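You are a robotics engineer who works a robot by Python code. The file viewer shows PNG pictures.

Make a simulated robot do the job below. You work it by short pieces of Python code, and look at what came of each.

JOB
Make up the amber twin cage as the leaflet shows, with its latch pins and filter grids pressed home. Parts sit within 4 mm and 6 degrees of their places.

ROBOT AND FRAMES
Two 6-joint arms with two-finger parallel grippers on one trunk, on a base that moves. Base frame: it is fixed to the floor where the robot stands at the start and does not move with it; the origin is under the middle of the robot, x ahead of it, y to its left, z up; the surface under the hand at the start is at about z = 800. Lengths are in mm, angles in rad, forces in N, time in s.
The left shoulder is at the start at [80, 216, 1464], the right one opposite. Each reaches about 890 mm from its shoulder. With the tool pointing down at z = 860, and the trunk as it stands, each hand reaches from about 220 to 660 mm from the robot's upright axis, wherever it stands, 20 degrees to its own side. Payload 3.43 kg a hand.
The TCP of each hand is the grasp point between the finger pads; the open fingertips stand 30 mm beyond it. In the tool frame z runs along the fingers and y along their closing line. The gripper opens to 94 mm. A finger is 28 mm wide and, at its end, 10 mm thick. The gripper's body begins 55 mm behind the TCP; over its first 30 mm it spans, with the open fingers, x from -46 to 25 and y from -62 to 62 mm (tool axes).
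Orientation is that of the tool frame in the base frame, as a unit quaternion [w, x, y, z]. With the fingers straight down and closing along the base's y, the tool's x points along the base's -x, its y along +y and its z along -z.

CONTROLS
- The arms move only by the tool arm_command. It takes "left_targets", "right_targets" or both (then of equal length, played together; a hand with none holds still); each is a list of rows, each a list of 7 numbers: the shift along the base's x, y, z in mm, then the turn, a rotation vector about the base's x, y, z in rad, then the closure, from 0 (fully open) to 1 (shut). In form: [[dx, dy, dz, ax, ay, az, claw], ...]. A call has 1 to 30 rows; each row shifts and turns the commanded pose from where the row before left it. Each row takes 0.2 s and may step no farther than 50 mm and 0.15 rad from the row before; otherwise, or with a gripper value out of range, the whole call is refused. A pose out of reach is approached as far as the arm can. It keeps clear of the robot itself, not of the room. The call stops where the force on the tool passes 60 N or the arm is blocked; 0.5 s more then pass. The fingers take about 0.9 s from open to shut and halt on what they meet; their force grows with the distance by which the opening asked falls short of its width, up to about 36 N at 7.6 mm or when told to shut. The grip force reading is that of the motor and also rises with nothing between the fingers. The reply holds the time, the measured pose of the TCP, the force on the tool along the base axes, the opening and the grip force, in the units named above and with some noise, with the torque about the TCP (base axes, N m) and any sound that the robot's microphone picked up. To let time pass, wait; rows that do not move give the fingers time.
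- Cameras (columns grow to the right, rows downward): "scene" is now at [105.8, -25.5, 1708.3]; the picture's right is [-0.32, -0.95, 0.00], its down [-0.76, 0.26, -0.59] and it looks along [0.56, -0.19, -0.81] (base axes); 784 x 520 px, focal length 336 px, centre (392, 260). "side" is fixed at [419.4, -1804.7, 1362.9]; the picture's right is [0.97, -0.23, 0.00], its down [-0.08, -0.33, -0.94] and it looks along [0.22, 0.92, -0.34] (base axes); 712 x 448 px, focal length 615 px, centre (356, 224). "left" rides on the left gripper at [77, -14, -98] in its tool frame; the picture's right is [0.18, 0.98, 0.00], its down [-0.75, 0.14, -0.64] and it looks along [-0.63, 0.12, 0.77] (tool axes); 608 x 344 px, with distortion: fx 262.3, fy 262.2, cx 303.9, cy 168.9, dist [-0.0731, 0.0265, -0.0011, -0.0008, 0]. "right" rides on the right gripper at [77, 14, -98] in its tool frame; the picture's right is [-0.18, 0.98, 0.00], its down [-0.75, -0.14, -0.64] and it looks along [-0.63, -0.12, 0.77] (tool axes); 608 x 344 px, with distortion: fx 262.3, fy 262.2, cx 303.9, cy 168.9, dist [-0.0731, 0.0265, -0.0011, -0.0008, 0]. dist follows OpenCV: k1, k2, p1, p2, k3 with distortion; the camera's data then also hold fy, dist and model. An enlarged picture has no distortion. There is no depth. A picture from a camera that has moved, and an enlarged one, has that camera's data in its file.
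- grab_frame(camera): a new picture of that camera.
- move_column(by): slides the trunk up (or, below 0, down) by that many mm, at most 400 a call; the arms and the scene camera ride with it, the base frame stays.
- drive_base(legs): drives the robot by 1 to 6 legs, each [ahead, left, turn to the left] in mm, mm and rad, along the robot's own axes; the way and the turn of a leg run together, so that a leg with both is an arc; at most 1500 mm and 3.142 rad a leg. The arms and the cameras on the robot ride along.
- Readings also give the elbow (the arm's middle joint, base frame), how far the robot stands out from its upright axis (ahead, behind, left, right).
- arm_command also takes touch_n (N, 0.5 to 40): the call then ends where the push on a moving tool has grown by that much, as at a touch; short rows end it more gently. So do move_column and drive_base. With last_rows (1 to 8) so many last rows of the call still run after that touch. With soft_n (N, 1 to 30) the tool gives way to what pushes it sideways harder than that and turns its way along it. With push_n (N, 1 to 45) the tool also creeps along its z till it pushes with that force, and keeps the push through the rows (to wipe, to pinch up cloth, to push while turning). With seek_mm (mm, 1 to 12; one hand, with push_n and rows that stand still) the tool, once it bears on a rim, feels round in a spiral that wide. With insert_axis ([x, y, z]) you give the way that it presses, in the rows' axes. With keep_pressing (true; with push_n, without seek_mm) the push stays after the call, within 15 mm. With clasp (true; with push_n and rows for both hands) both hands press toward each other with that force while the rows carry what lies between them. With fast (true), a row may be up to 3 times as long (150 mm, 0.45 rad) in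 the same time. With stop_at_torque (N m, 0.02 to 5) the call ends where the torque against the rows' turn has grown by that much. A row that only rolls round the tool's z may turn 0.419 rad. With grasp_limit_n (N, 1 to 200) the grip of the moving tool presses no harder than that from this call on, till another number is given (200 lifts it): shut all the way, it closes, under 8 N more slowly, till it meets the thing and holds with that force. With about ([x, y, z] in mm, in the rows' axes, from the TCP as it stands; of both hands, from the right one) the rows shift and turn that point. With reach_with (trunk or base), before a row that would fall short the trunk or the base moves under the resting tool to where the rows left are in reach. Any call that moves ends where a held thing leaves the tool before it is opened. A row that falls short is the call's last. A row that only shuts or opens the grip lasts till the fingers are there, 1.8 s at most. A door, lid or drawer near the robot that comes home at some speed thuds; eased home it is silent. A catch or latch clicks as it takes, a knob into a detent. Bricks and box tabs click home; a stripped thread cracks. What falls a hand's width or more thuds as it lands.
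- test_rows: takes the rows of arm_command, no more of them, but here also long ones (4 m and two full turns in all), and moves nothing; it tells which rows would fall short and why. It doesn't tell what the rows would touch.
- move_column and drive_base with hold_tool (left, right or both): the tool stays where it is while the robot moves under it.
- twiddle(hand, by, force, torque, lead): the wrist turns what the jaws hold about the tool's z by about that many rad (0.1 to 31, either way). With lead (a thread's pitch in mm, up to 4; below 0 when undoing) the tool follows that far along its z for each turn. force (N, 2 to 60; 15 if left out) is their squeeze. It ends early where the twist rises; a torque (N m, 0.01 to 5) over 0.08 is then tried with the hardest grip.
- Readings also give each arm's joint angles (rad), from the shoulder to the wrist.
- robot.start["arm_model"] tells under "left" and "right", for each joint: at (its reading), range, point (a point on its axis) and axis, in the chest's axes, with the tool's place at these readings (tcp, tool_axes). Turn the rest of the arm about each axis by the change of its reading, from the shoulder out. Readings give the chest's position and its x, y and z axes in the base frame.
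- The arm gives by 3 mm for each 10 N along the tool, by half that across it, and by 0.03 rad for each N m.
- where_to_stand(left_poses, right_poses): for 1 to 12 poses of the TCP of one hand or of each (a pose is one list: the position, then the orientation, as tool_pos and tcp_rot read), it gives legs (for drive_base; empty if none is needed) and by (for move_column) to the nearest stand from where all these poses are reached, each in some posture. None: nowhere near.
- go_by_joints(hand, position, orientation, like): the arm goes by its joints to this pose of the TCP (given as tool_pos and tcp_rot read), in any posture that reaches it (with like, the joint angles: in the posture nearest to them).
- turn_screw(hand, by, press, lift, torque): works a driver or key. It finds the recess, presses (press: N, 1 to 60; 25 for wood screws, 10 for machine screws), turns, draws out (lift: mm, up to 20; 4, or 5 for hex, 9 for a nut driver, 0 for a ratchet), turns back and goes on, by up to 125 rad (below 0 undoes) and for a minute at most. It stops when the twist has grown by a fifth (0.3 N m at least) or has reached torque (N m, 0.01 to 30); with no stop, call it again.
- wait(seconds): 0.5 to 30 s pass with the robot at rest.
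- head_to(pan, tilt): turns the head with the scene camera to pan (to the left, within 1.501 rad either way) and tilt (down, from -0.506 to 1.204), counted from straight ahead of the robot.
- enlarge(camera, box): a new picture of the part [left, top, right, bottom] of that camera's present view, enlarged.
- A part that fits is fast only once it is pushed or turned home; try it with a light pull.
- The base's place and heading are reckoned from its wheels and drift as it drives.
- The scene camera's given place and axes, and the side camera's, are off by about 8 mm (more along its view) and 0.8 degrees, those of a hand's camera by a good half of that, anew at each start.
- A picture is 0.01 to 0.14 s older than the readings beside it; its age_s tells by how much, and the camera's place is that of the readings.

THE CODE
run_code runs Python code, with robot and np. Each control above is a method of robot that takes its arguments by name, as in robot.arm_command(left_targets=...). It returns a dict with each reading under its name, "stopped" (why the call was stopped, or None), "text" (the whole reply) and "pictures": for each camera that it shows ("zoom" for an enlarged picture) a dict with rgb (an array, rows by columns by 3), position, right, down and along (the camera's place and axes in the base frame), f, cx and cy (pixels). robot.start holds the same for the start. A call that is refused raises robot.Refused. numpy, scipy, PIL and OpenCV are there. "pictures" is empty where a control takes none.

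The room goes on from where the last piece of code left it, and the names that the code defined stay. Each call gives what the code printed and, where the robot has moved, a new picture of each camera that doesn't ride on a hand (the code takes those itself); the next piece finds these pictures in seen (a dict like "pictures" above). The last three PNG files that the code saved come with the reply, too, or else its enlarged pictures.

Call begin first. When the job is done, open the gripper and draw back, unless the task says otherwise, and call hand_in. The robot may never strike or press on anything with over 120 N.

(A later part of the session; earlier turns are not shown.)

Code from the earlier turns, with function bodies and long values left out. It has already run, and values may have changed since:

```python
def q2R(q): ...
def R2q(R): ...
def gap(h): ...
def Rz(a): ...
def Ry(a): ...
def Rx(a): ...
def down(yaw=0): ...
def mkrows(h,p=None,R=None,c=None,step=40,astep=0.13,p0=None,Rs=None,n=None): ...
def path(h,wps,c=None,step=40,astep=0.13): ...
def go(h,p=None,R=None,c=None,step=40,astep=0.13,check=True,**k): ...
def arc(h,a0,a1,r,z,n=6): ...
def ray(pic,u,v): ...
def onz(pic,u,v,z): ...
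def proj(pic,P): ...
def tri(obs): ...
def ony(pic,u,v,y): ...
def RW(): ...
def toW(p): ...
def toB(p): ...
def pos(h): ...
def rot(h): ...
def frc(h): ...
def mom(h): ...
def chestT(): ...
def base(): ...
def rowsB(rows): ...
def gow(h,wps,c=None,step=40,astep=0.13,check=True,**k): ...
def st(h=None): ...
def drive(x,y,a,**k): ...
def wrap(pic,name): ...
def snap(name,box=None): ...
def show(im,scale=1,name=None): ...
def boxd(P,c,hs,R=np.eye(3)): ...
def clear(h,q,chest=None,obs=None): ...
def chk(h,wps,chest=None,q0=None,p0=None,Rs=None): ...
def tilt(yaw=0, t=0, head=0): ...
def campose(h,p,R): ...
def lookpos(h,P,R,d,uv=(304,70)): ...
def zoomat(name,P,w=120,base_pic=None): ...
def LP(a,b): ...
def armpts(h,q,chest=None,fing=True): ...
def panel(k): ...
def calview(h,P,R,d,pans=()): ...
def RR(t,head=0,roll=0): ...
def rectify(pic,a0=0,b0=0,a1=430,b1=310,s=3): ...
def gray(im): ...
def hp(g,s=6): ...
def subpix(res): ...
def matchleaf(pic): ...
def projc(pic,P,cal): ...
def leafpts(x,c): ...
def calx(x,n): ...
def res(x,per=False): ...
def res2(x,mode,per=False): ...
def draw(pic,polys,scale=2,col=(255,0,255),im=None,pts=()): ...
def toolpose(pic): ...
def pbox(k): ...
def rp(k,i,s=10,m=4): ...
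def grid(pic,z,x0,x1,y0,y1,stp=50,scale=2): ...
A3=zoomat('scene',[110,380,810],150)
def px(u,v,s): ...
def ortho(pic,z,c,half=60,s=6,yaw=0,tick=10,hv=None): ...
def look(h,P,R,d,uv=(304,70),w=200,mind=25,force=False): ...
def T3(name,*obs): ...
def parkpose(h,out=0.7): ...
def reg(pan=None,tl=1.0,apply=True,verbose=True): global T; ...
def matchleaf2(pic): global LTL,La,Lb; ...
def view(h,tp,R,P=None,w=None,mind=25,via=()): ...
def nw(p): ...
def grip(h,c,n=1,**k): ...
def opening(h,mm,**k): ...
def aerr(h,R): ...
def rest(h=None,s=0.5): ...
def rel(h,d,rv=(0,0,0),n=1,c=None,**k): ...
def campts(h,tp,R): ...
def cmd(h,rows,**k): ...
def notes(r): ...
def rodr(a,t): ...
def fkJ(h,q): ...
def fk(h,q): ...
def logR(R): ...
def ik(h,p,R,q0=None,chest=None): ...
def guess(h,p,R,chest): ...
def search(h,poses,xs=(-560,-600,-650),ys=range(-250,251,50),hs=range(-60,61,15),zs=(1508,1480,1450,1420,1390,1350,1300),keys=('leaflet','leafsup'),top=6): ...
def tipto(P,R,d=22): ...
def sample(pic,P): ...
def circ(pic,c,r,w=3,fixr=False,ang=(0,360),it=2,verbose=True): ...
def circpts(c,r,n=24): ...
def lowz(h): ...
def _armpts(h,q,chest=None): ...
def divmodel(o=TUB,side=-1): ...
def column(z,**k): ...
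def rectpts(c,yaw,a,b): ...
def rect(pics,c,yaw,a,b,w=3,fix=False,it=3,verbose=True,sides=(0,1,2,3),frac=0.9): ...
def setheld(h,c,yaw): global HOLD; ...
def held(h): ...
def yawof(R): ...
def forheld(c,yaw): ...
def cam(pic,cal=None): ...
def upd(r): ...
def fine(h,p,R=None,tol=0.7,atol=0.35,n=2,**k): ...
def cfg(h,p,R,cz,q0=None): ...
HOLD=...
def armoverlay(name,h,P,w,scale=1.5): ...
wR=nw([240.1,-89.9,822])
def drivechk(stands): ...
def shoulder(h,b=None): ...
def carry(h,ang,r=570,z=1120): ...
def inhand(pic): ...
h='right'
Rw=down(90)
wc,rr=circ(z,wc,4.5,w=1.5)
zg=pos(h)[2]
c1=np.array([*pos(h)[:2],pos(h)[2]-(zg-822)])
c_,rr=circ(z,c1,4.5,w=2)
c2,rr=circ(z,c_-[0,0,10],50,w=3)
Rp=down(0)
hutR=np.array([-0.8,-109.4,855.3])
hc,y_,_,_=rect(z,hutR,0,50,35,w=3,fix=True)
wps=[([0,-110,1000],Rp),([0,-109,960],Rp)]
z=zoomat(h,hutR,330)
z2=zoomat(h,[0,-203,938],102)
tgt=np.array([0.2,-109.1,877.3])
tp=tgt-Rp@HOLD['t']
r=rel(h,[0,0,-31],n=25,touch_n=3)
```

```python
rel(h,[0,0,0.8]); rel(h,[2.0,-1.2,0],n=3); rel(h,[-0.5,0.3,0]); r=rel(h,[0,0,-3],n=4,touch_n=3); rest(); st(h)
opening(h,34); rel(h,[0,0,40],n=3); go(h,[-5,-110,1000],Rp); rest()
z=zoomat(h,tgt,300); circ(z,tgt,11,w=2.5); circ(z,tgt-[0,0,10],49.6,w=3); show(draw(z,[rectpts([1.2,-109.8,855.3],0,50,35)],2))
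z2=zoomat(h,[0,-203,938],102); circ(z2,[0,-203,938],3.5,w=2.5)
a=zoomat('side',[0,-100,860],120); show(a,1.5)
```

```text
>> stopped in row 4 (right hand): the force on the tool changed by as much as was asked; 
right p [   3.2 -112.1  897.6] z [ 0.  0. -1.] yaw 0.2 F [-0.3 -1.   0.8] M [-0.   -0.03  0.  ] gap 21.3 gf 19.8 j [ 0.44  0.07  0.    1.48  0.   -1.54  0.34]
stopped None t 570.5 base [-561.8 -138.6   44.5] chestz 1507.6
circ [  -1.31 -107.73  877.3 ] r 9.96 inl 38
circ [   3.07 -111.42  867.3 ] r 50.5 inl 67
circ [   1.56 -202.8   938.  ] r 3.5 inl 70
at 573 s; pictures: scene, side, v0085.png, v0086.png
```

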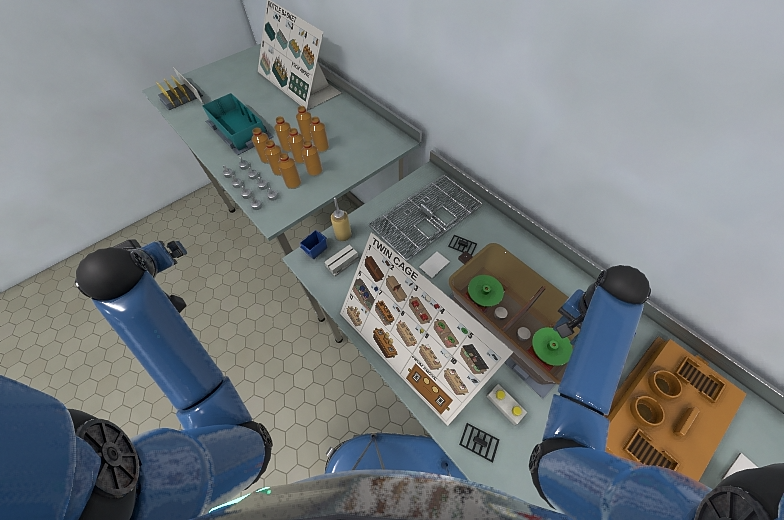

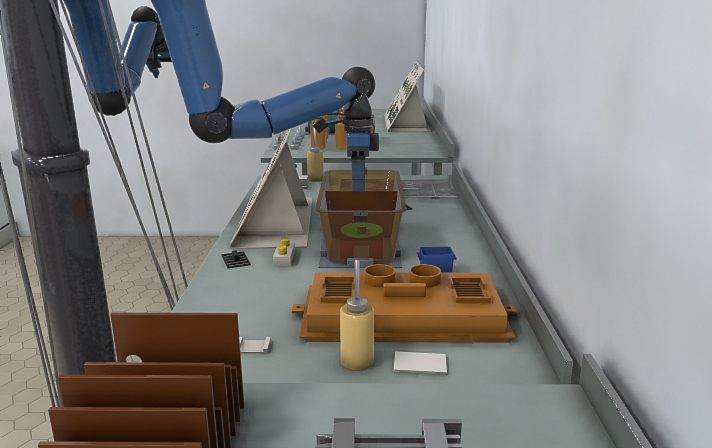

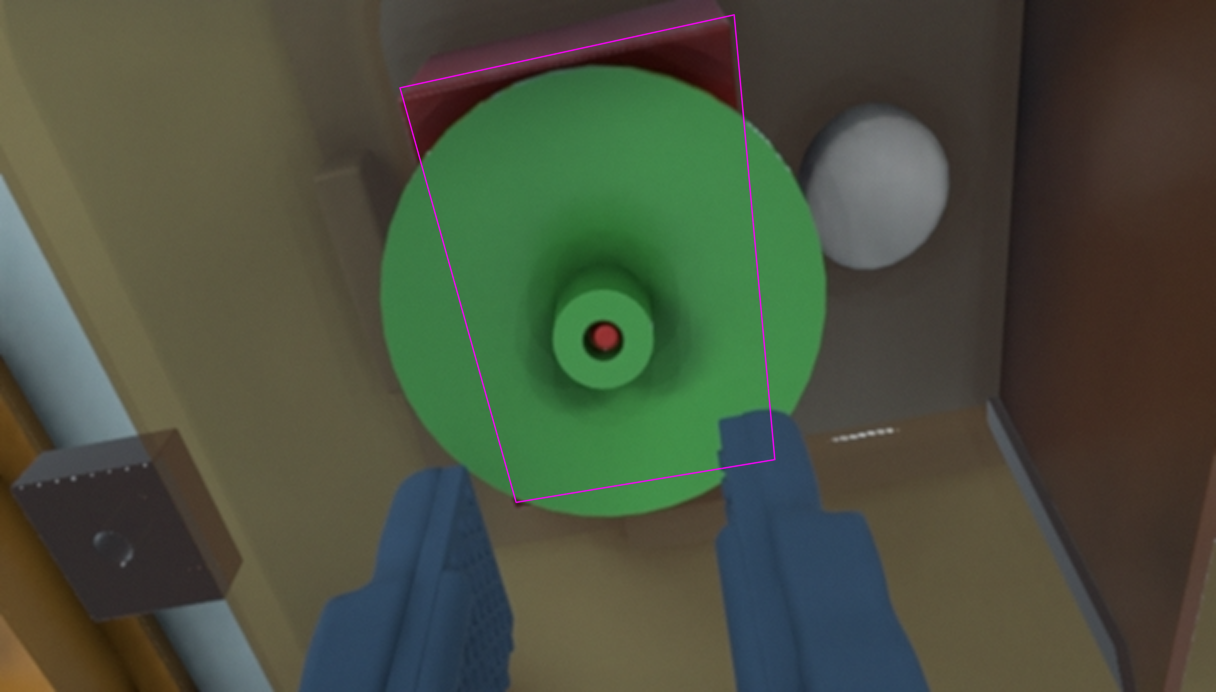

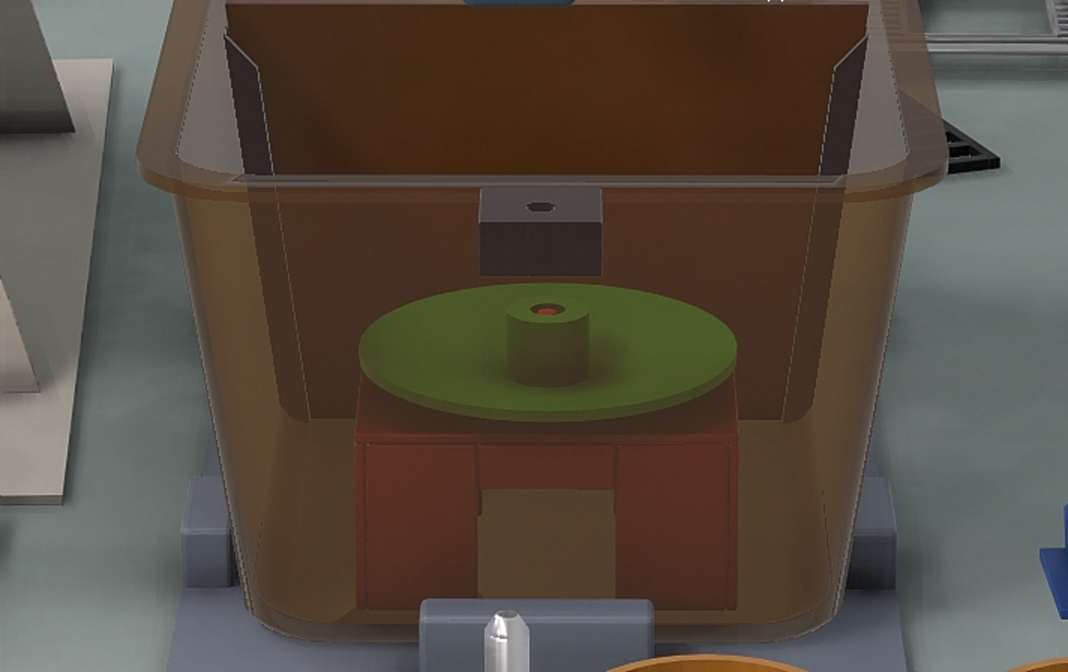

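```python
wps=[([0,-130,1040],Rp),([60,-200,1120],tilt(0,20)),parkpose('right')]
print(chk('right',wps)); gow('right',wps); opening(h,94)
lc=np.array([onz(A3,*px(u,v,1.5),810) for u,v in [(291,105),(688,107),(115,748)]]); print(lc.round(1))
lidc=(lc[1]+lc[2])/2; print(lidc, onz(A3,*px(408,362,1.5),835))
zs=tuple(range(1508,1350,-20)); kw=dict(xs=(-555,-580),ys=range(60,221,20),hs=range(-50,11,5),zs=zs,top=6)
o=search('left',[([*lidc[:2],845],down(90)),([0,0,980],down(0)),([0,0,1010],down(0)),([60,300,1020],down(45))],**kw)
```

```text
(0.0, {'tub': 46}, array([ 0.7 ,  0.05,  0.  ,  2.25, -0.  , -1.55,  0.  ]))
[[294.8 546.9 810. ]
 [290.2 351.7 810. ]
 [-69.  555.1 810. ]]
[110.6019322  453.35898084 810.        ] [112.37231503 455.97305757 835.        ]
(60, -555, 220, -15, [1468, 1508, 1508, 1508])
(68, -555, 220, -10, [1448, 1488, 1508, 1508])
(67, -580, 180, -15, [1428, 1508, 1508, 1508])
(65, -580, 200, -15, [1428, 1508, 1508, 1508])
(60, -580, 180, -20, [1448, 1508, 1508, 1508])
(61, -580, 200, -20, [1448, 1508, 1508, 1508])
at 577 s; pictures: scene, side
```

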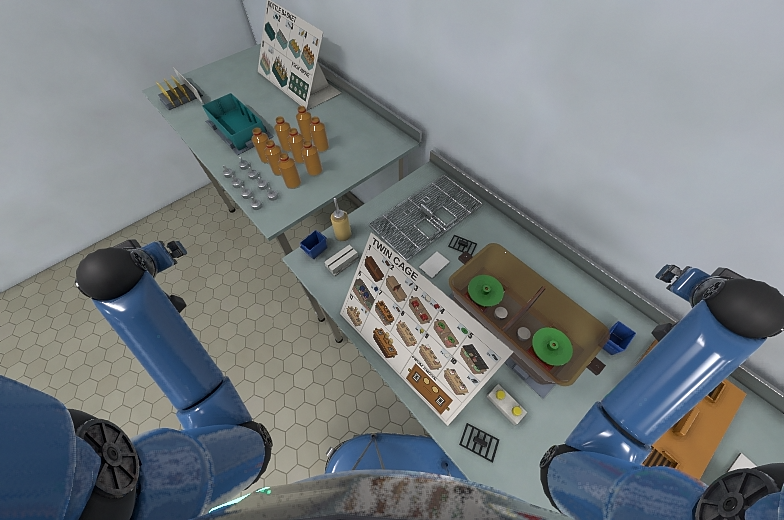

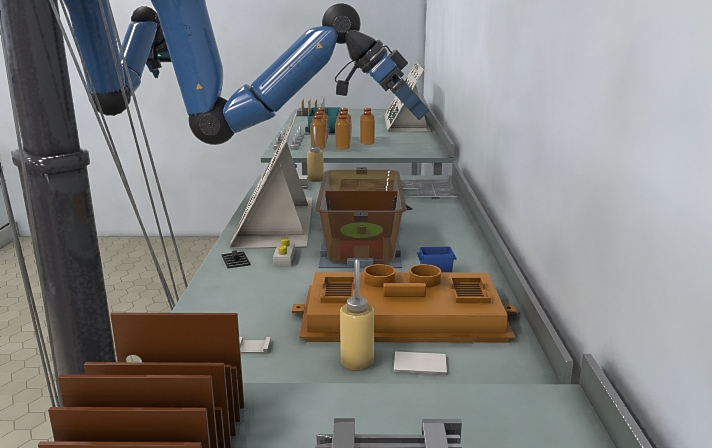

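```python
print(drivechk([[-562,-139,0],[-585,185,0],[-585,185,-17],[-565,185,-17]]))
drive(-585,185,0); drive(-566,185,-17); reg(); h='left'; st(h)
upd(robot.head_to(pan=0.15,tilt=0.95)); rest()
S1=zoomat('scene',[0,0,900],190); show(S1,1.5)
tl_,_=circ(S1,[1,203,938],3.5,w=2.5); tr_,_=circ(S1,[1,-203,938],3.5,w=2.5)
K1=view(h,[60,450,1080],tilt(0,12)); K1z=zoomat(h,[110,453,820],260)
K2=view(h,[110,420,1010],down(90),via=[([80,440,1050],tilt(45,6))]); K2z=zoomat(h,[110,453,820],260)
show(K1z,2); show(K2z,2)
```

```text
{}
drove [-581.1  185.1   -1. ] None
drove [-566.3  185.2  -16.9] None
reg n 252 shift [ 2.29 -4.58 -1.36] rms 0.13
left p [ -16.5  553.8 1181.5] z [ 0.621  0.281 -0.732] yaw 24.4 F [-0.5  0.7  0.4] M [-0.01 -0.03  0.  ] gap 93.9 gf 0.1 j [ 0.69  0.05  0.    2.25 -0.01 -1.55  0.01]
stopped None t 585.5 base [-569.5  182.4  -15.6] chestz 1507.2
circ [  1.34 202.74 938.  ] r 3.41 inl 72
circ [   1.57 -203.26  938.  ] r 3.36 inl 72
at 593 s; pictures: scene, side, v0087.png, v0088.png, v0089.png
```

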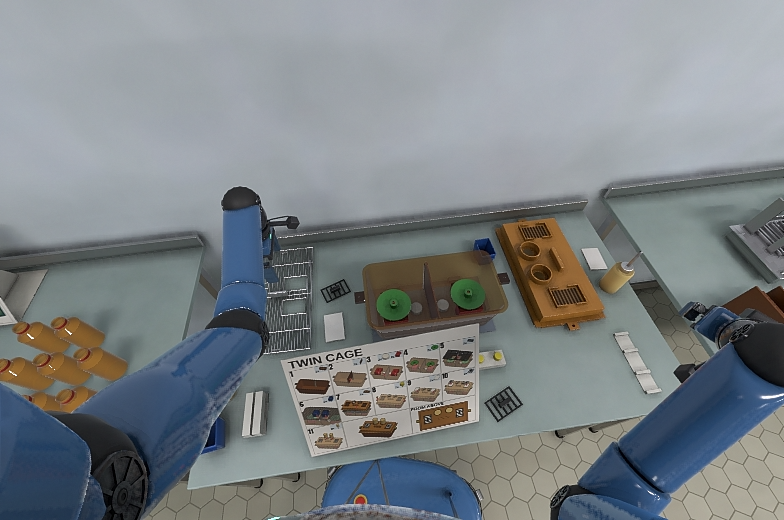

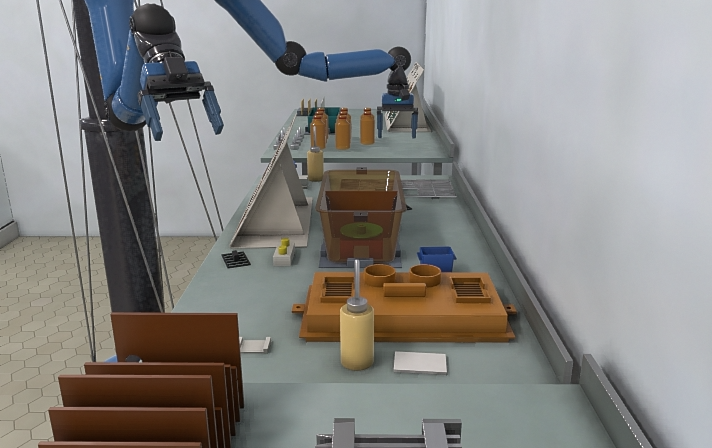

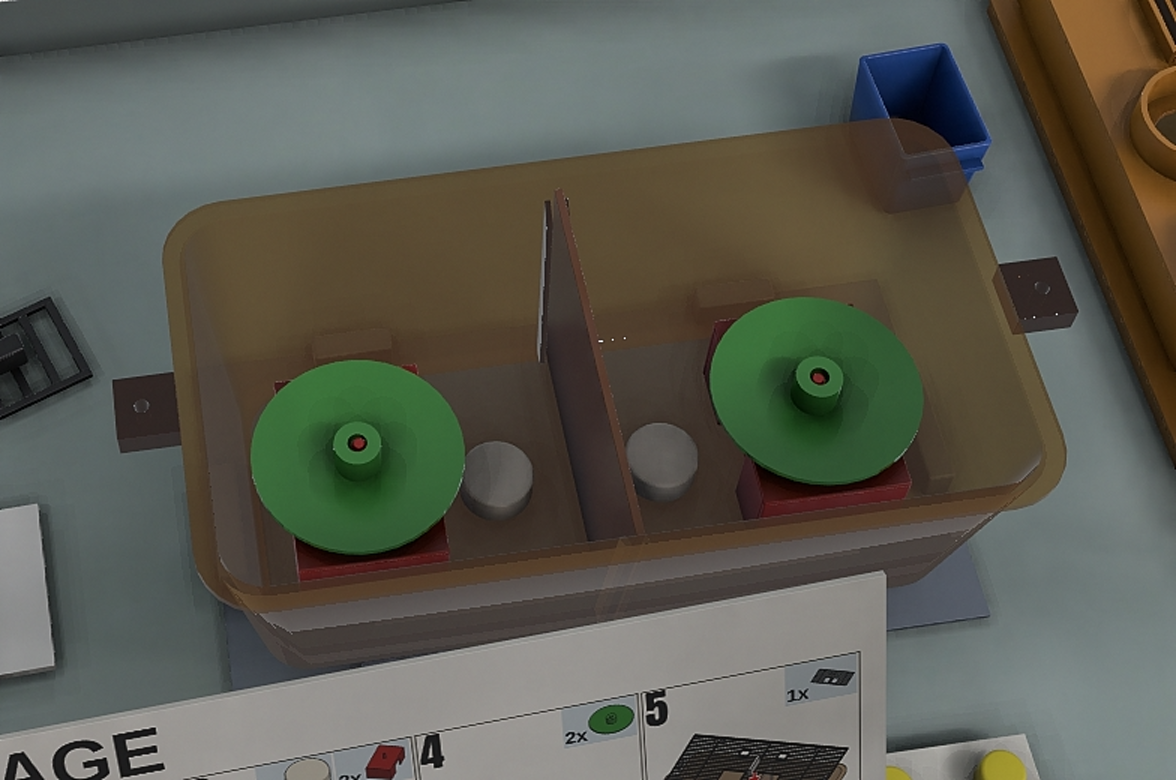

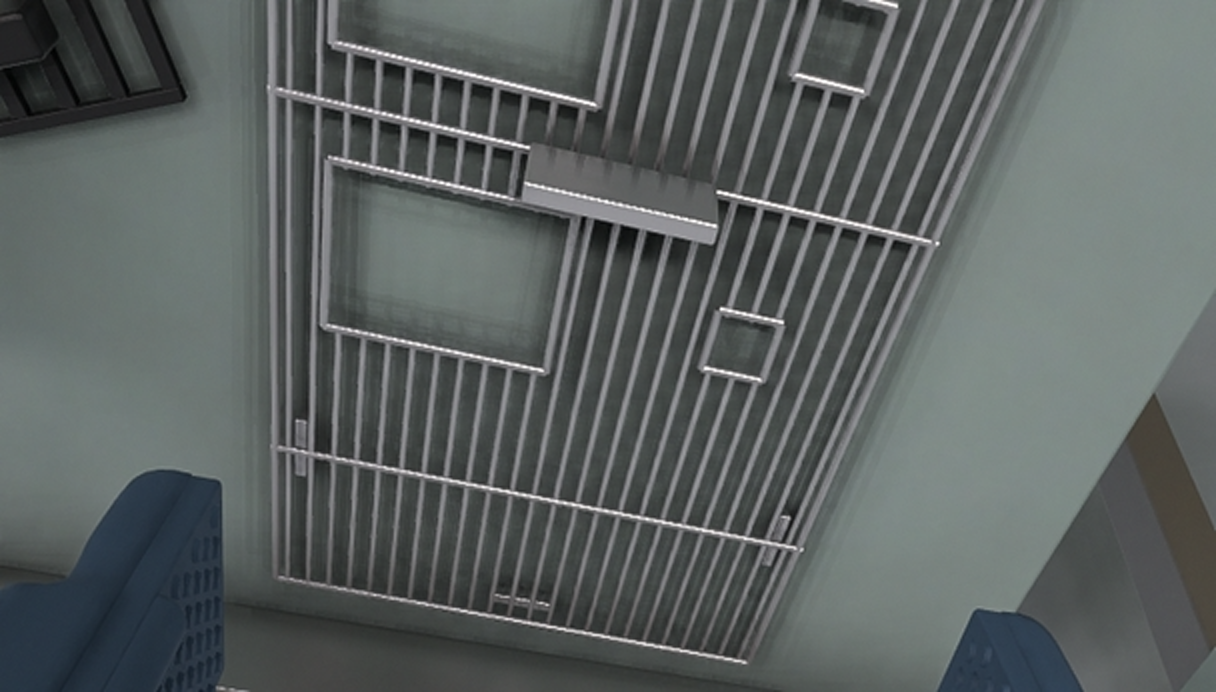

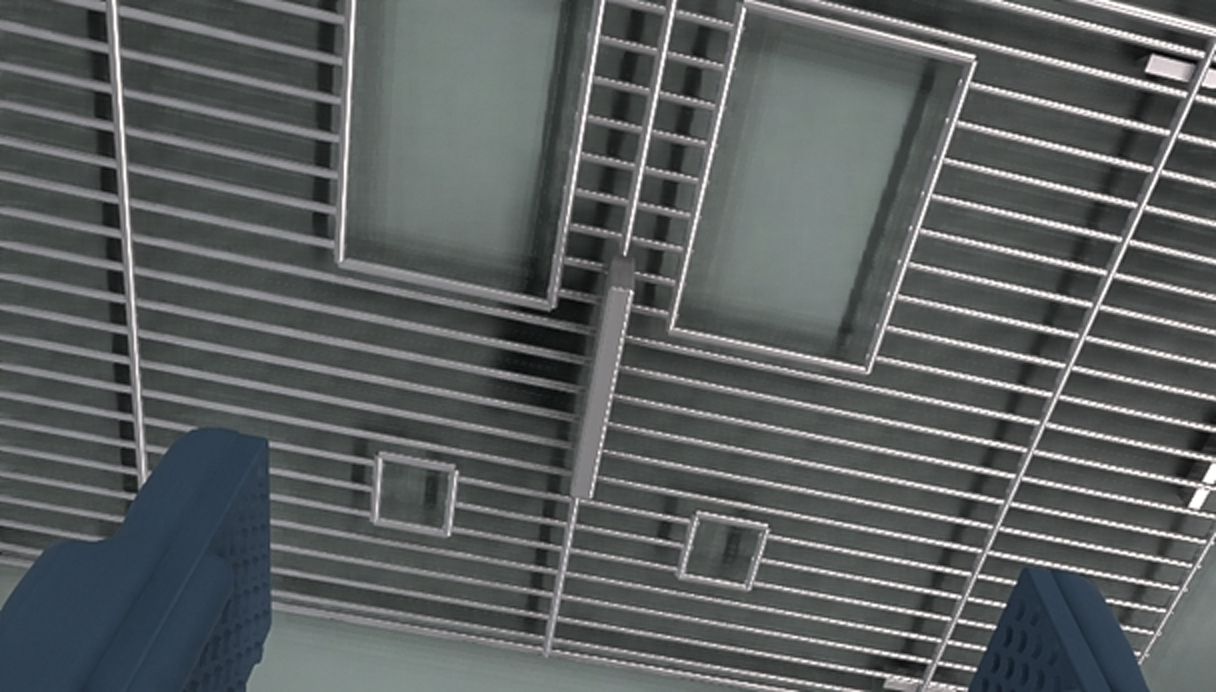

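```python
oc=(tl_+tr_)/2; print('tub',oc)
for nm,c_,r_ in [('pkL',[1,40,824],17.9),('pkR',[0,-40,824],17.9),('whL',[1,109,879],11),('whR',[2,-111,879],11)]:
    print(nm,end=' '); circ(S1,c_,r_,w=2.5)
print([onz(S1,*px(u,v,1.5),856.5).round(1) for u,v in [(275,381),(417,365),(447,544),(297,565)]])
print([onz(S1,*px(u,v,1.5),856.5).round(1) for u,v in [(715,321),(852,305),(910,482),(762,502)]])
hb=[T3('hop far A',(K1z,329,158,2),(K2z,745,3,2)),T3('hop far B',(K1z,324,327,2),(K2z,974,59,2)),T3('hop far C',(K1z,546,372,2),(K2z,869,372,2)),T3('hop near in',(K1z,598,107,2),(K2z,553,307,2))]
sq=[T3('sq',(K1z,720,310,2),(K2z,697,513,2)),T3('sq',(K1z,783,323,2),(K2z,681,577,2)),T3('sq',(K1z,763,381,2),(K2z,750,588,2)),T3('sq',(K1z,704,369,2),(K2z,768,525,2))]
T3('sq2',(K1z,793,76,2),(K2z,456,466,2));T3('sq2',(K1z,864,93,2),(K2z,448,534,2))
T3('mid end',(K1z,937,244,2),(K2z,547,656,2))
h1=T3('handle',(K1z,524,191,2),(K2z,621,288,2)); h2=T3('handle',(K1z,716,236,2),(K2z,582,497,2))
K2f=snap(h)
show(np.hstack([ortho(K1,810,[150,453],150,3,tick=20,hv=110),ortho(K2f,810,[110,453],200,2.25,tick=20,hv=110)]))
```

```text
tub [  1.45752972  -0.2611899  938.        ]
pkL circ [  2.58  40.34 824.  ] r 17.64 inl 59
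pkR circ [  0.67 -41.35 824.  ] r 17.66 inl 62
whL circ [  0.43 108.49 879.  ] r 10.99 inl 70
whR circ [   3.   -111.39  879.  ] r 11.01 inl 69
[array([ 51. , 141.6, 856.5]), array([ 49.6,  72.3, 856.5]), array([-45.8,  73.5, 856.5]), array([-46. , 143.1, 856.5])]
[array([ 52.5, -76.3, 856.5]), array([  51.4, -145.1,  856.5]), array([ -46.3, -145.2,  856.5]), array([-46.2, -74.5, 856.5])]
hop far A [101.2 374.4 853.8] [7.13, 7.13]
hop far B [ 85.2 377.6 949.9] [20.89, 20.89]
hop far C [ 84.4 421.3 945.8] [22.41, 22.41]
hop near in [120.6 454.7 764.7] [8.96, 8.96]
sq [ 95.  469.1 891.3] [14.6, 14.6]
sq [ 94.9 485.1 891.2] [14.36, 14.36]
sq [ 87.5 471.4 925.7] [20.22, 20.22]
sq [ 87.8 457.7 925.8] [20.51, 20.51]
sq2 [135.5 530.9 703.4] [24.49, 24.49]
sq2 [135.1 556.5 708.2] [25.09, 25.09]
mid end [112.8 552.5 812. ] [0.23, 0.23]
handle [111. 430. 836.] [0.27, 0.27]
handle [111.8 483.9 837. ] [0.52, 0.52]
at 593 s; pictures: v0090.png
```

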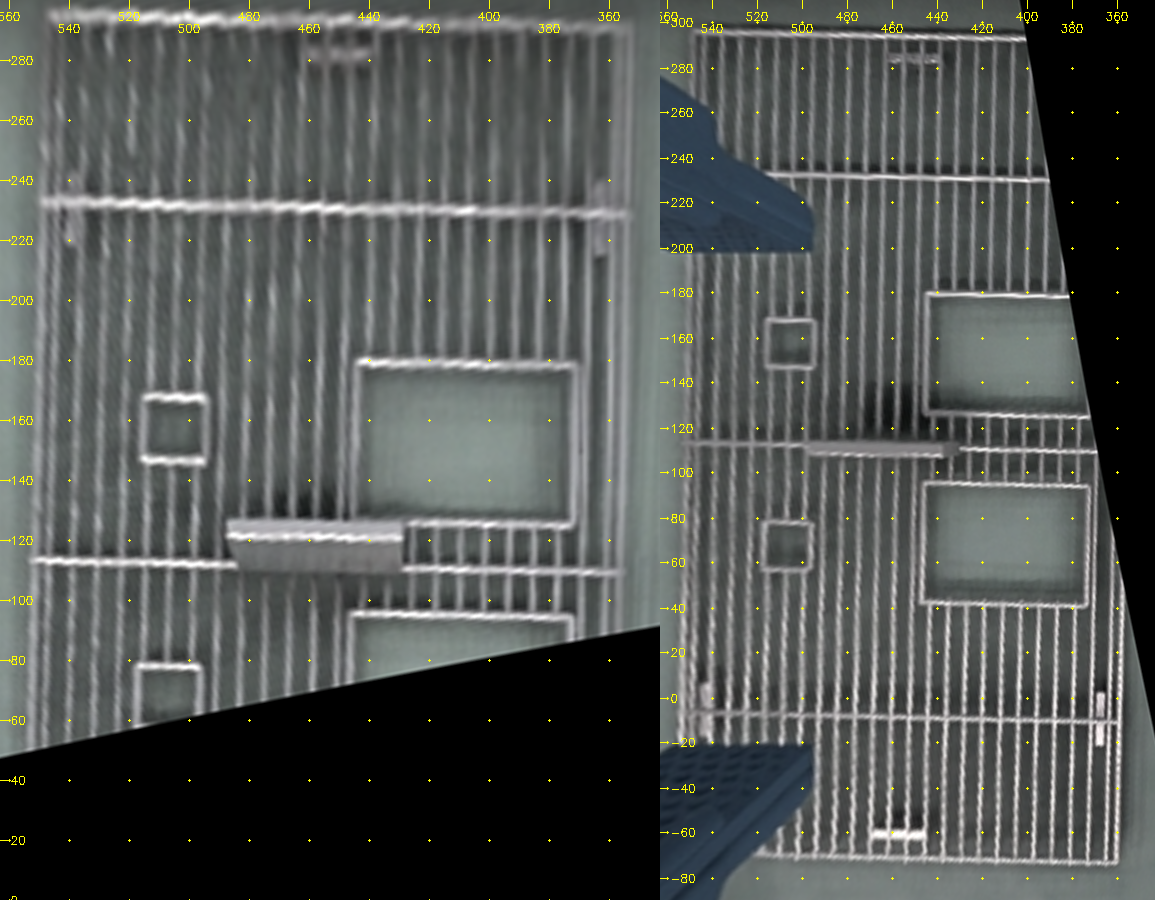

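```python
Rp=down(0)
for zz in [1000,960,930,897]: print(zz,cfg(h,[0,109,zz],Rp,1508))
```

```text
1000 (0.0, array([-0.27,  0.44,  0.  ,  1.28,  0.  , -1.72,  0.54]), {'leaflet': 52, 'tub': 26})
960 (0.0, array([-0.27,  0.44,  0.  ,  1.15,  0.  , -1.59,  0.54]), {'leaflet': 39, 'tub': -14})
930 (0.0, array([-0.27,  0.46,  0.  ,  1.03,  0.  , -1.48,  0.54]), {'leaflet': 32, 'tub': -44})
897 (0.0, array([-0.27,  0.49,  0.  ,  0.86, -0.  , -1.35,  0.54]), {'leaflet': 27, 'tub': -77})
at 593 s; pictures: none, as the robot has not moved
```

```python
opening(h,34)
wps=[([60,330,1040],down(45)),([0,109,1020],Rp),([0,109,950],Rp)]
print(chk(h,wps)); gow(h,wps,step=30); rest()
z=zoomat(h,[0.5,108.5,879],200); wc,_=circ(z,[0.5,108.5,879],11,w=2.5); z2=zoomat(h,[0,203,938],102); t0_,_=circ(z2,[1,203,938],3.5,w=2.5)
go(h,[wc[0],wc[1],905],Rp,step=10,touch_n=3); fine(h,[wc[0],wc[1],897.5],Rp,touch_n=3)
grip(h,1,grasp_limit_n=20); rel(h,[0,0,0.6]); rel(h,[0.2,2.2,0],n=4); rel(h,[0,-0.8,0]); rel(h,[0,0,-0.6]); rest(); st(h)
opening(h,34); rel(h,[0,0,40],n=3); go(h,[-5,110,1000],Rp); rest()
z=zoomat(h,wc,300); circ(z,wc+[0,1.4,0],11,w=2.5); z2=zoomat(h,[0,203,938],102); t0_,_=circ(z2,[1,203,938],3.5,w=2.5)
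show(draw(z,[rectpts([t0_[0],t0_[1]-93,856.5],0,50,35)],2))
```

```text
(0.0, {'leaflet': 35, 'tub': -24}, array([-0.26,  0.44,  0.  ,  1.12, -0.  , -1.56,  0.54]))
circ [  0.39 107.84 879.  ] r 10.95 inl 69
circ [  0.99 201.15 938.  ] r 3.46 inl 48
fine err [ 0.36 -1.04 -0.41] [-0.1  -0.13 -0.13]
left p [ -0.8 108.5 896.9] z [ 0.    -0.004 -1.   ] yaw -0.4 F [ 0.3  0.8 -0.1] M [ 0.   -0.04 -0.01] gap 19.5 gf 17.4 j [-0.26  0.48  0.    0.88  0.   -1.36  0.53]
stopped None t 607.7 base [-569.5  182.4  -15.6] chestz 1507.2
circ [ -0.6  108.99 879.  ] r 11.0 inl 70
circ [  0.47 202.61 938.  ] r 3.44 inl 68
at 611 s; pictures: scene, side, v0091.png
```

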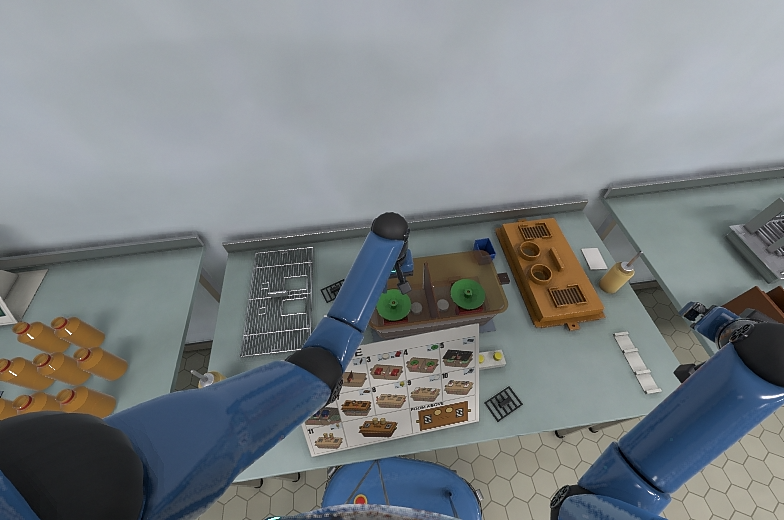

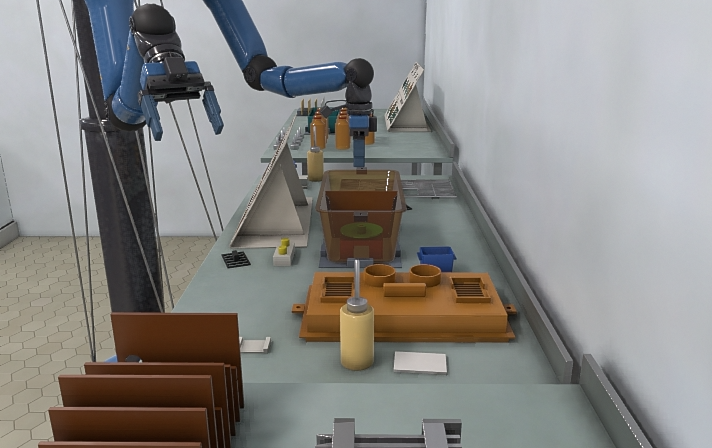

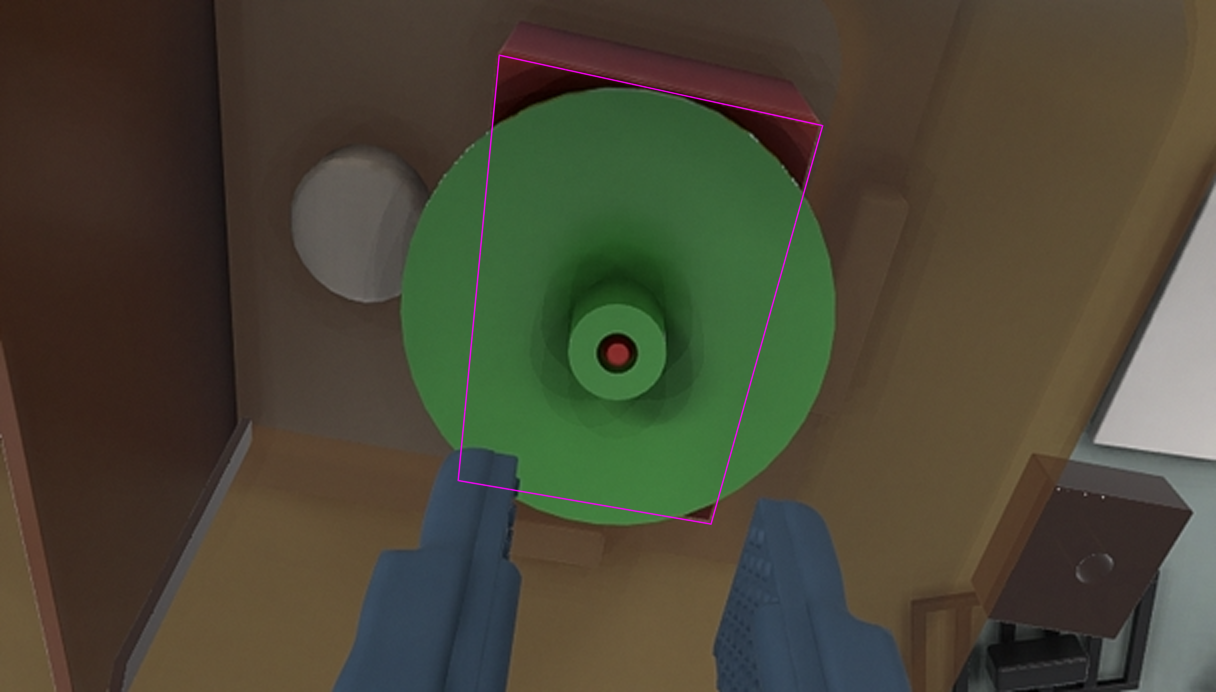

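```python
Rl=down(89); hp_=np.array([111.4,457,836.5])
for cz in [1460,1440,1420]: print(cz,cfg(h,[111.4,457,846],Rl,cz))
opening(h,26)
wps=[([0,150,1030],Rp),([60,330,1020],down(45)),([111.4,457,990],Rl)]
print(chk(h,wps)); gow(h,wps); column(1425,touch_n=8); go(h,[111.4,457,885],Rl,step=15); rest()
z=zoomat(h,hp_,200); hp_,hy,_,_=rect(z,hp_,-1,3,27,w=2); 
show(draw(z,[rectpts(hp_,hy,3,27)],1.5))
Kf=snap(h); show(ortho(Kf,811,[111,440],130,4,tick=10,hv=110)); st(h)
```

```text
1460 (3.6, array([ 0.43,  0.86,  0.  ,  0.2 , -0.  , -1.01,  1.39]), {'table': 24})
1440 (0.0, array([ 0.43,  0.72,  0.  ,  0.52, -0.  , -1.23,  1.39]), {'table': 14})
1420 (0.0, array([ 0.43,  0.66,  0.  ,  0.69, -0.  , -1.35,  1.39]), {'leaflet': 38, 'table': 14})
(0.0, {'leaflet': 52, 'tub': 41}, array([ 0.44,  0.6 ,  0.  ,  0.97, -0.  , -1.58,  1.39]))
rect [110.92 457.61 836.5 ] yaw -1.28 size 5.8 53.4 inl 87 of 100
left p [111.6 457.3 884.6] z [-0.001 -0.002 -1.   ] yaw 89.1 F [-0.1  0.5  0.7] M [0.   0.   0.04] gap 27.1 gf 0.1 j [ 0.44  0.62  0.    0.87  0.   -1.49  1.39]
stopped None t 621.8 base [-569.5  182.4  -15.6] chestz 1428.1
at 622 s; pictures: scene, side, v0092.png, v0093.png
```

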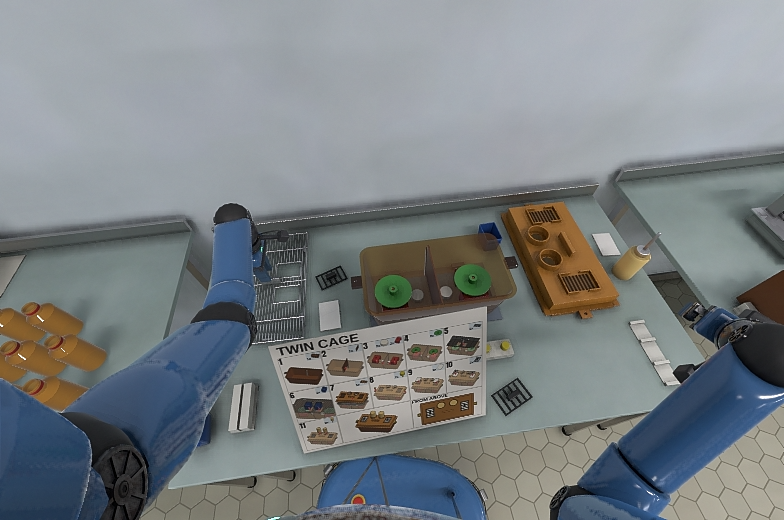

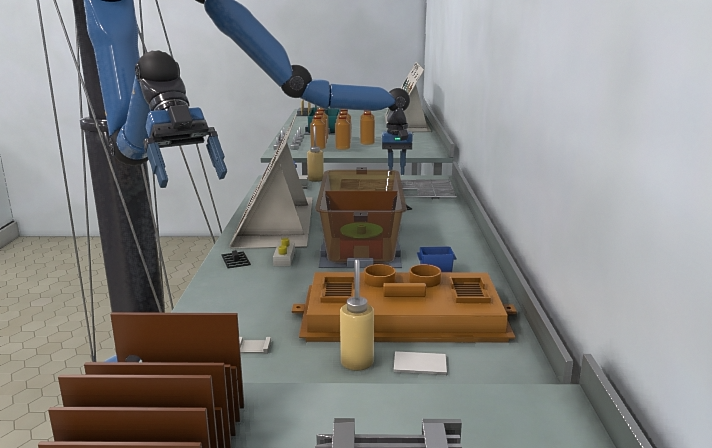

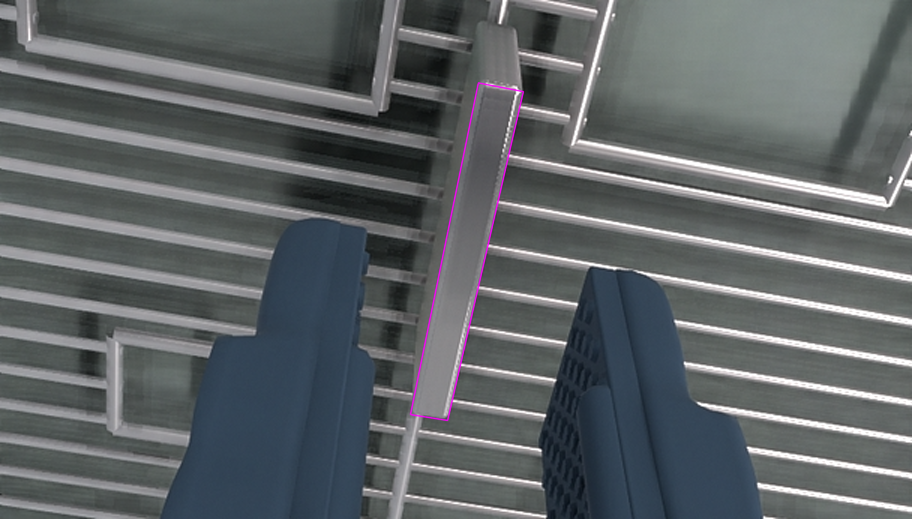

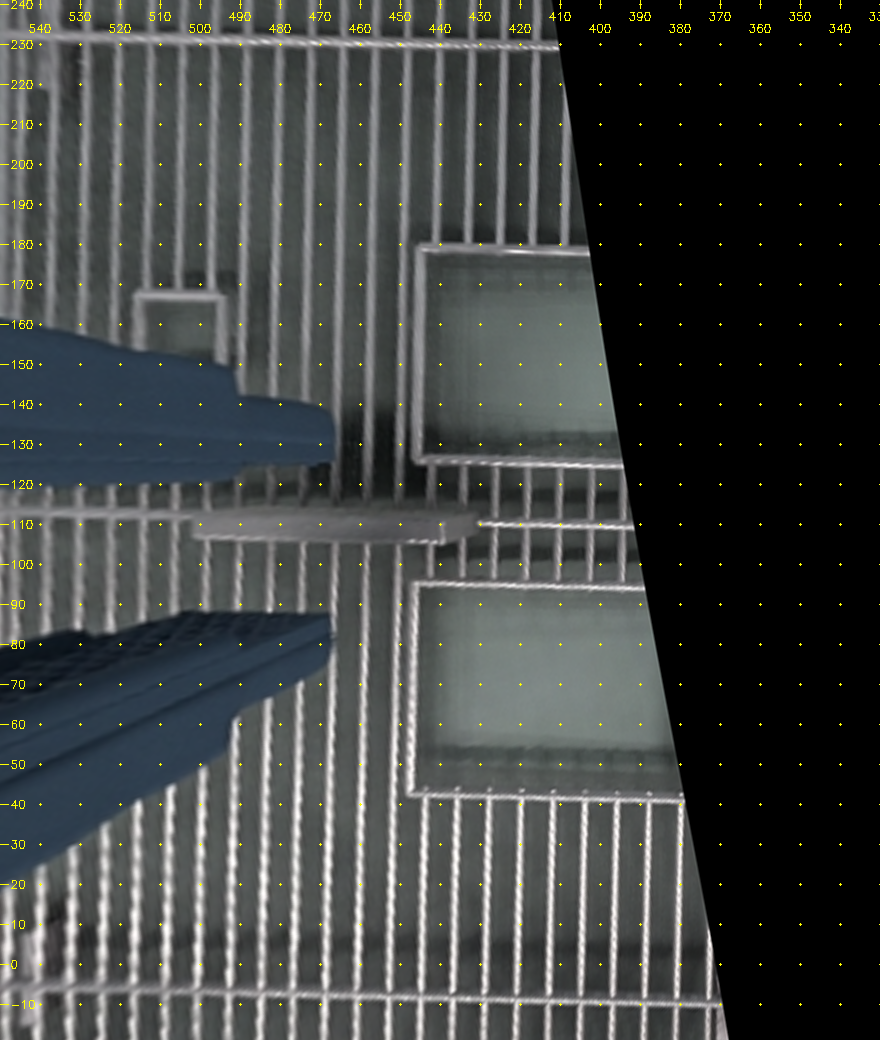

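```python
Rl=down(88.8)
go(h,[110.9,457.3,853],Rl,step=10,touch_n=3); fine(h,[110.9,457.3,846],Rl,touch_n=3)
grip(h,1,grasp_limit_n=200); rest(); st(h)
lidc=np.array([110.9,455.2,811]); setheld(h,lidc,-1.2+90)   # lid frame: x towards the bottle side
rel(h,[0,0,25],n=4,touch_n=8); rest(); st(h)
column(1508); rest(); st(h)
def lidmodel(c,R):
    L=[[(97.7,182.5,0),(97.7,-182.5,0),(-97.7,-182.5,0),(-97.7,182.5,0),(97.7,182.5,0)],[(97.7,0,0),(-97.7,0,0)],[(97.7,119.5,0),(-97.7,119.5,0)],[(97.7,-119.5,0),(-97.7,-119.5,0)]]
    for s_ in(-1,1):
        L.append([(-9.3,15.5*s_,0),(-9.3,68.5*s_,0),(-82.5,68.5*s_,0),(-82.5,15.5*s_,0),(-9.3,15.5*s_,0)])
        L.append([(40.5,33.8*s_,0),(40.5,55.2*s_,0),(62,55.2*s_,0),(62,33.8*s_,0),(40.5,33.8*s_,0)])
    return [np.array(c)+np.array(l,float)@R.T for l in L]
b=inhand(snap(h)); show(draw(b,lidmodel(*held(h)),2))
a=zoomat('side',held(h)[0],150); show(a,1.5)
```

```text
fine err [-1.18  0.69 -1.57] [ 0.09 -0.07  0.22]
left p [110.7 456.4 846.9] z [-0.003 -0.    -1.   ] yaw 89.0 F [-0.1  0.5  0.3] M [-0.03 -0.02 -0.09] gap 5.7 gf 35.7 j [ 0.44  0.67  0.    0.66  0.   -1.33  1.39]
stopped None t 626.2 base [-569.5  182.4  -15.6] chestz 1425.7
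held [ 1.16 -0.3  35.86]
left p [111.3 457.  872.7] z [-0.002 -0.003 -1.   ] yaw 89.1 F [-0.3  0.5 -3.7] M [-0.01  0.03  0.  ] gap 5.7 gf 36.3 j [ 0.44  0.63  0.    0.82  0.   -1.45  1.39]
stopped None t 628.3 base [-569.5  182.4  -15.6] chestz 1425.7
left p [111.4 457.  954.3] z [-0.002 -0.003 -1.   ] yaw 89.1 F [-0.3 -0.7 -3.7] M [-0.    0.01  0.01] gap 5.7 gf 36.2 j [ 0.44  0.63  0.    0.82  0.   -1.45  1.39]
stopped None t 630.4 base [-569.5  182.4  -15.6] chestz 1505.9
at 630 s; pictures: scene, side, v0094.png, v0095.png
```

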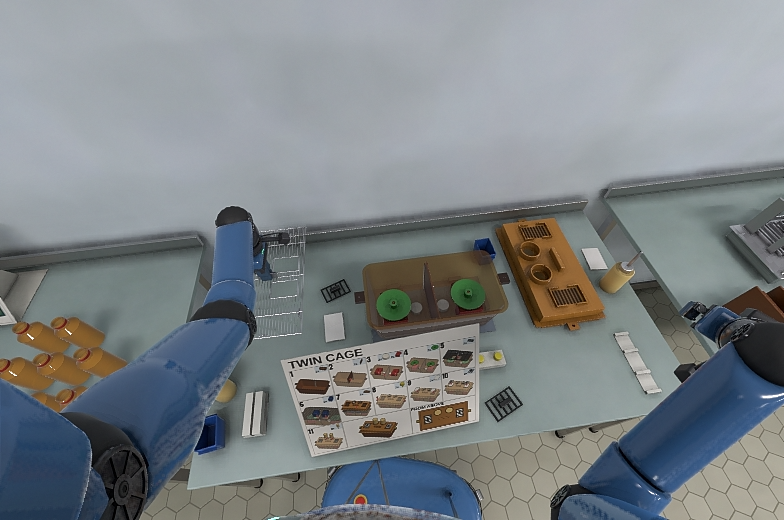

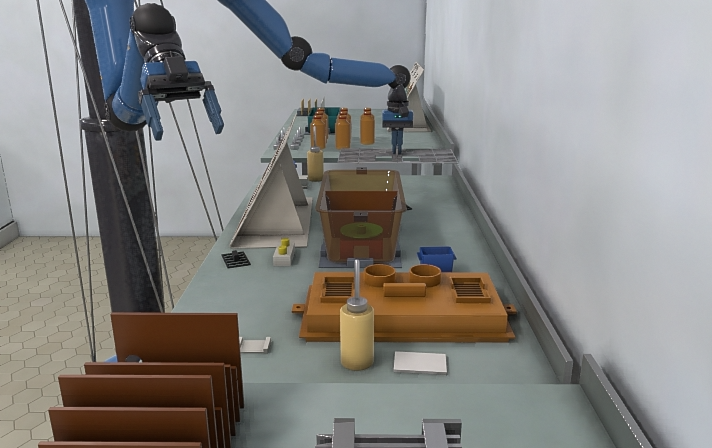

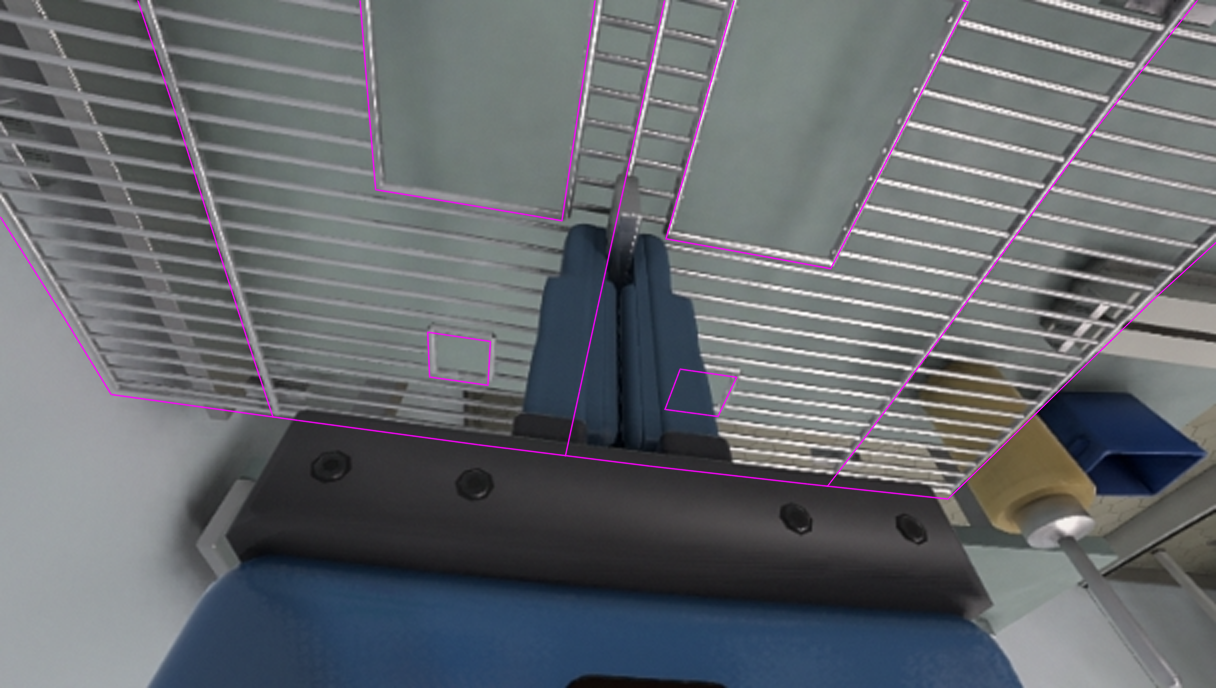

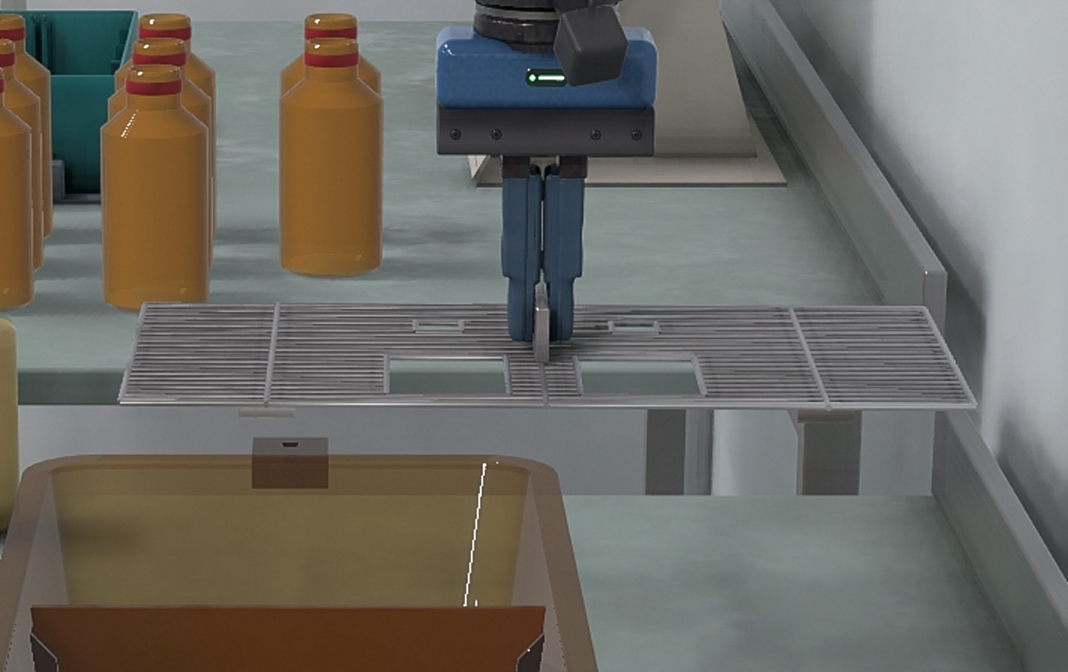

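```python
HOLD['t'][0]+=0.8
TUB=np.array([0.9,-0.6,0]); tgt=TUB+[0,0,962]; tp,Rp=forheld(tgt,0); print(tp,Rp[:,2])
wps=[([100,420,1020],rot(h)),([90,330,1020],Rp),([tp[0],tp[1],1020],Rp),(tp,Rp)]
print(chk(h,wps)); gow(h,wps,step=25,astep=0.1); fine(h,tp,Rp); rest(); st(h)
upd(robot.head_to(pan=0.0,tilt=0.95)); rest()
S2=zoomat('scene',[0,0,940],190); show(draw(S2,lidmodel(*held(h)),2))
a=zoomat('side',[0,-100,950],120); show(a,1.5)
b=snap(h); show(draw(b,[circpts(TUB+[0,203,938],3.5),circpts(TUB+[0,-203,938],3.5)],2))
```

```text
[  2.86857538  -0.3930255  997.85566444] [-0.00038506  0.00280141 -0.999996  ]
(0.0, {'tub': 24}, array([-0.42,  0.68,  0.  ,  0.86, -0.  , -1.55,  0.71]))
fine err [ 0.39  0.5  -0.04] [-0.17 -0.14  0.29]
left p [  2.5  -0.3 997.7] z [-0.003  0.006 -1.   ] yaw -0.1 F [-0.7 -0.4 -2.3] M [-0.02  0.    0.  ] gap 5.7 gf 36.2 j [-0.43  0.68  0.    0.87 -0.   -1.55  0.7 ]
stopped None t 640.5 base [-569.5  182.4  -15.6] chestz 1506.3
at 642 s; pictures: scene, side, v0096.png, v0097.png, v0098.png
```

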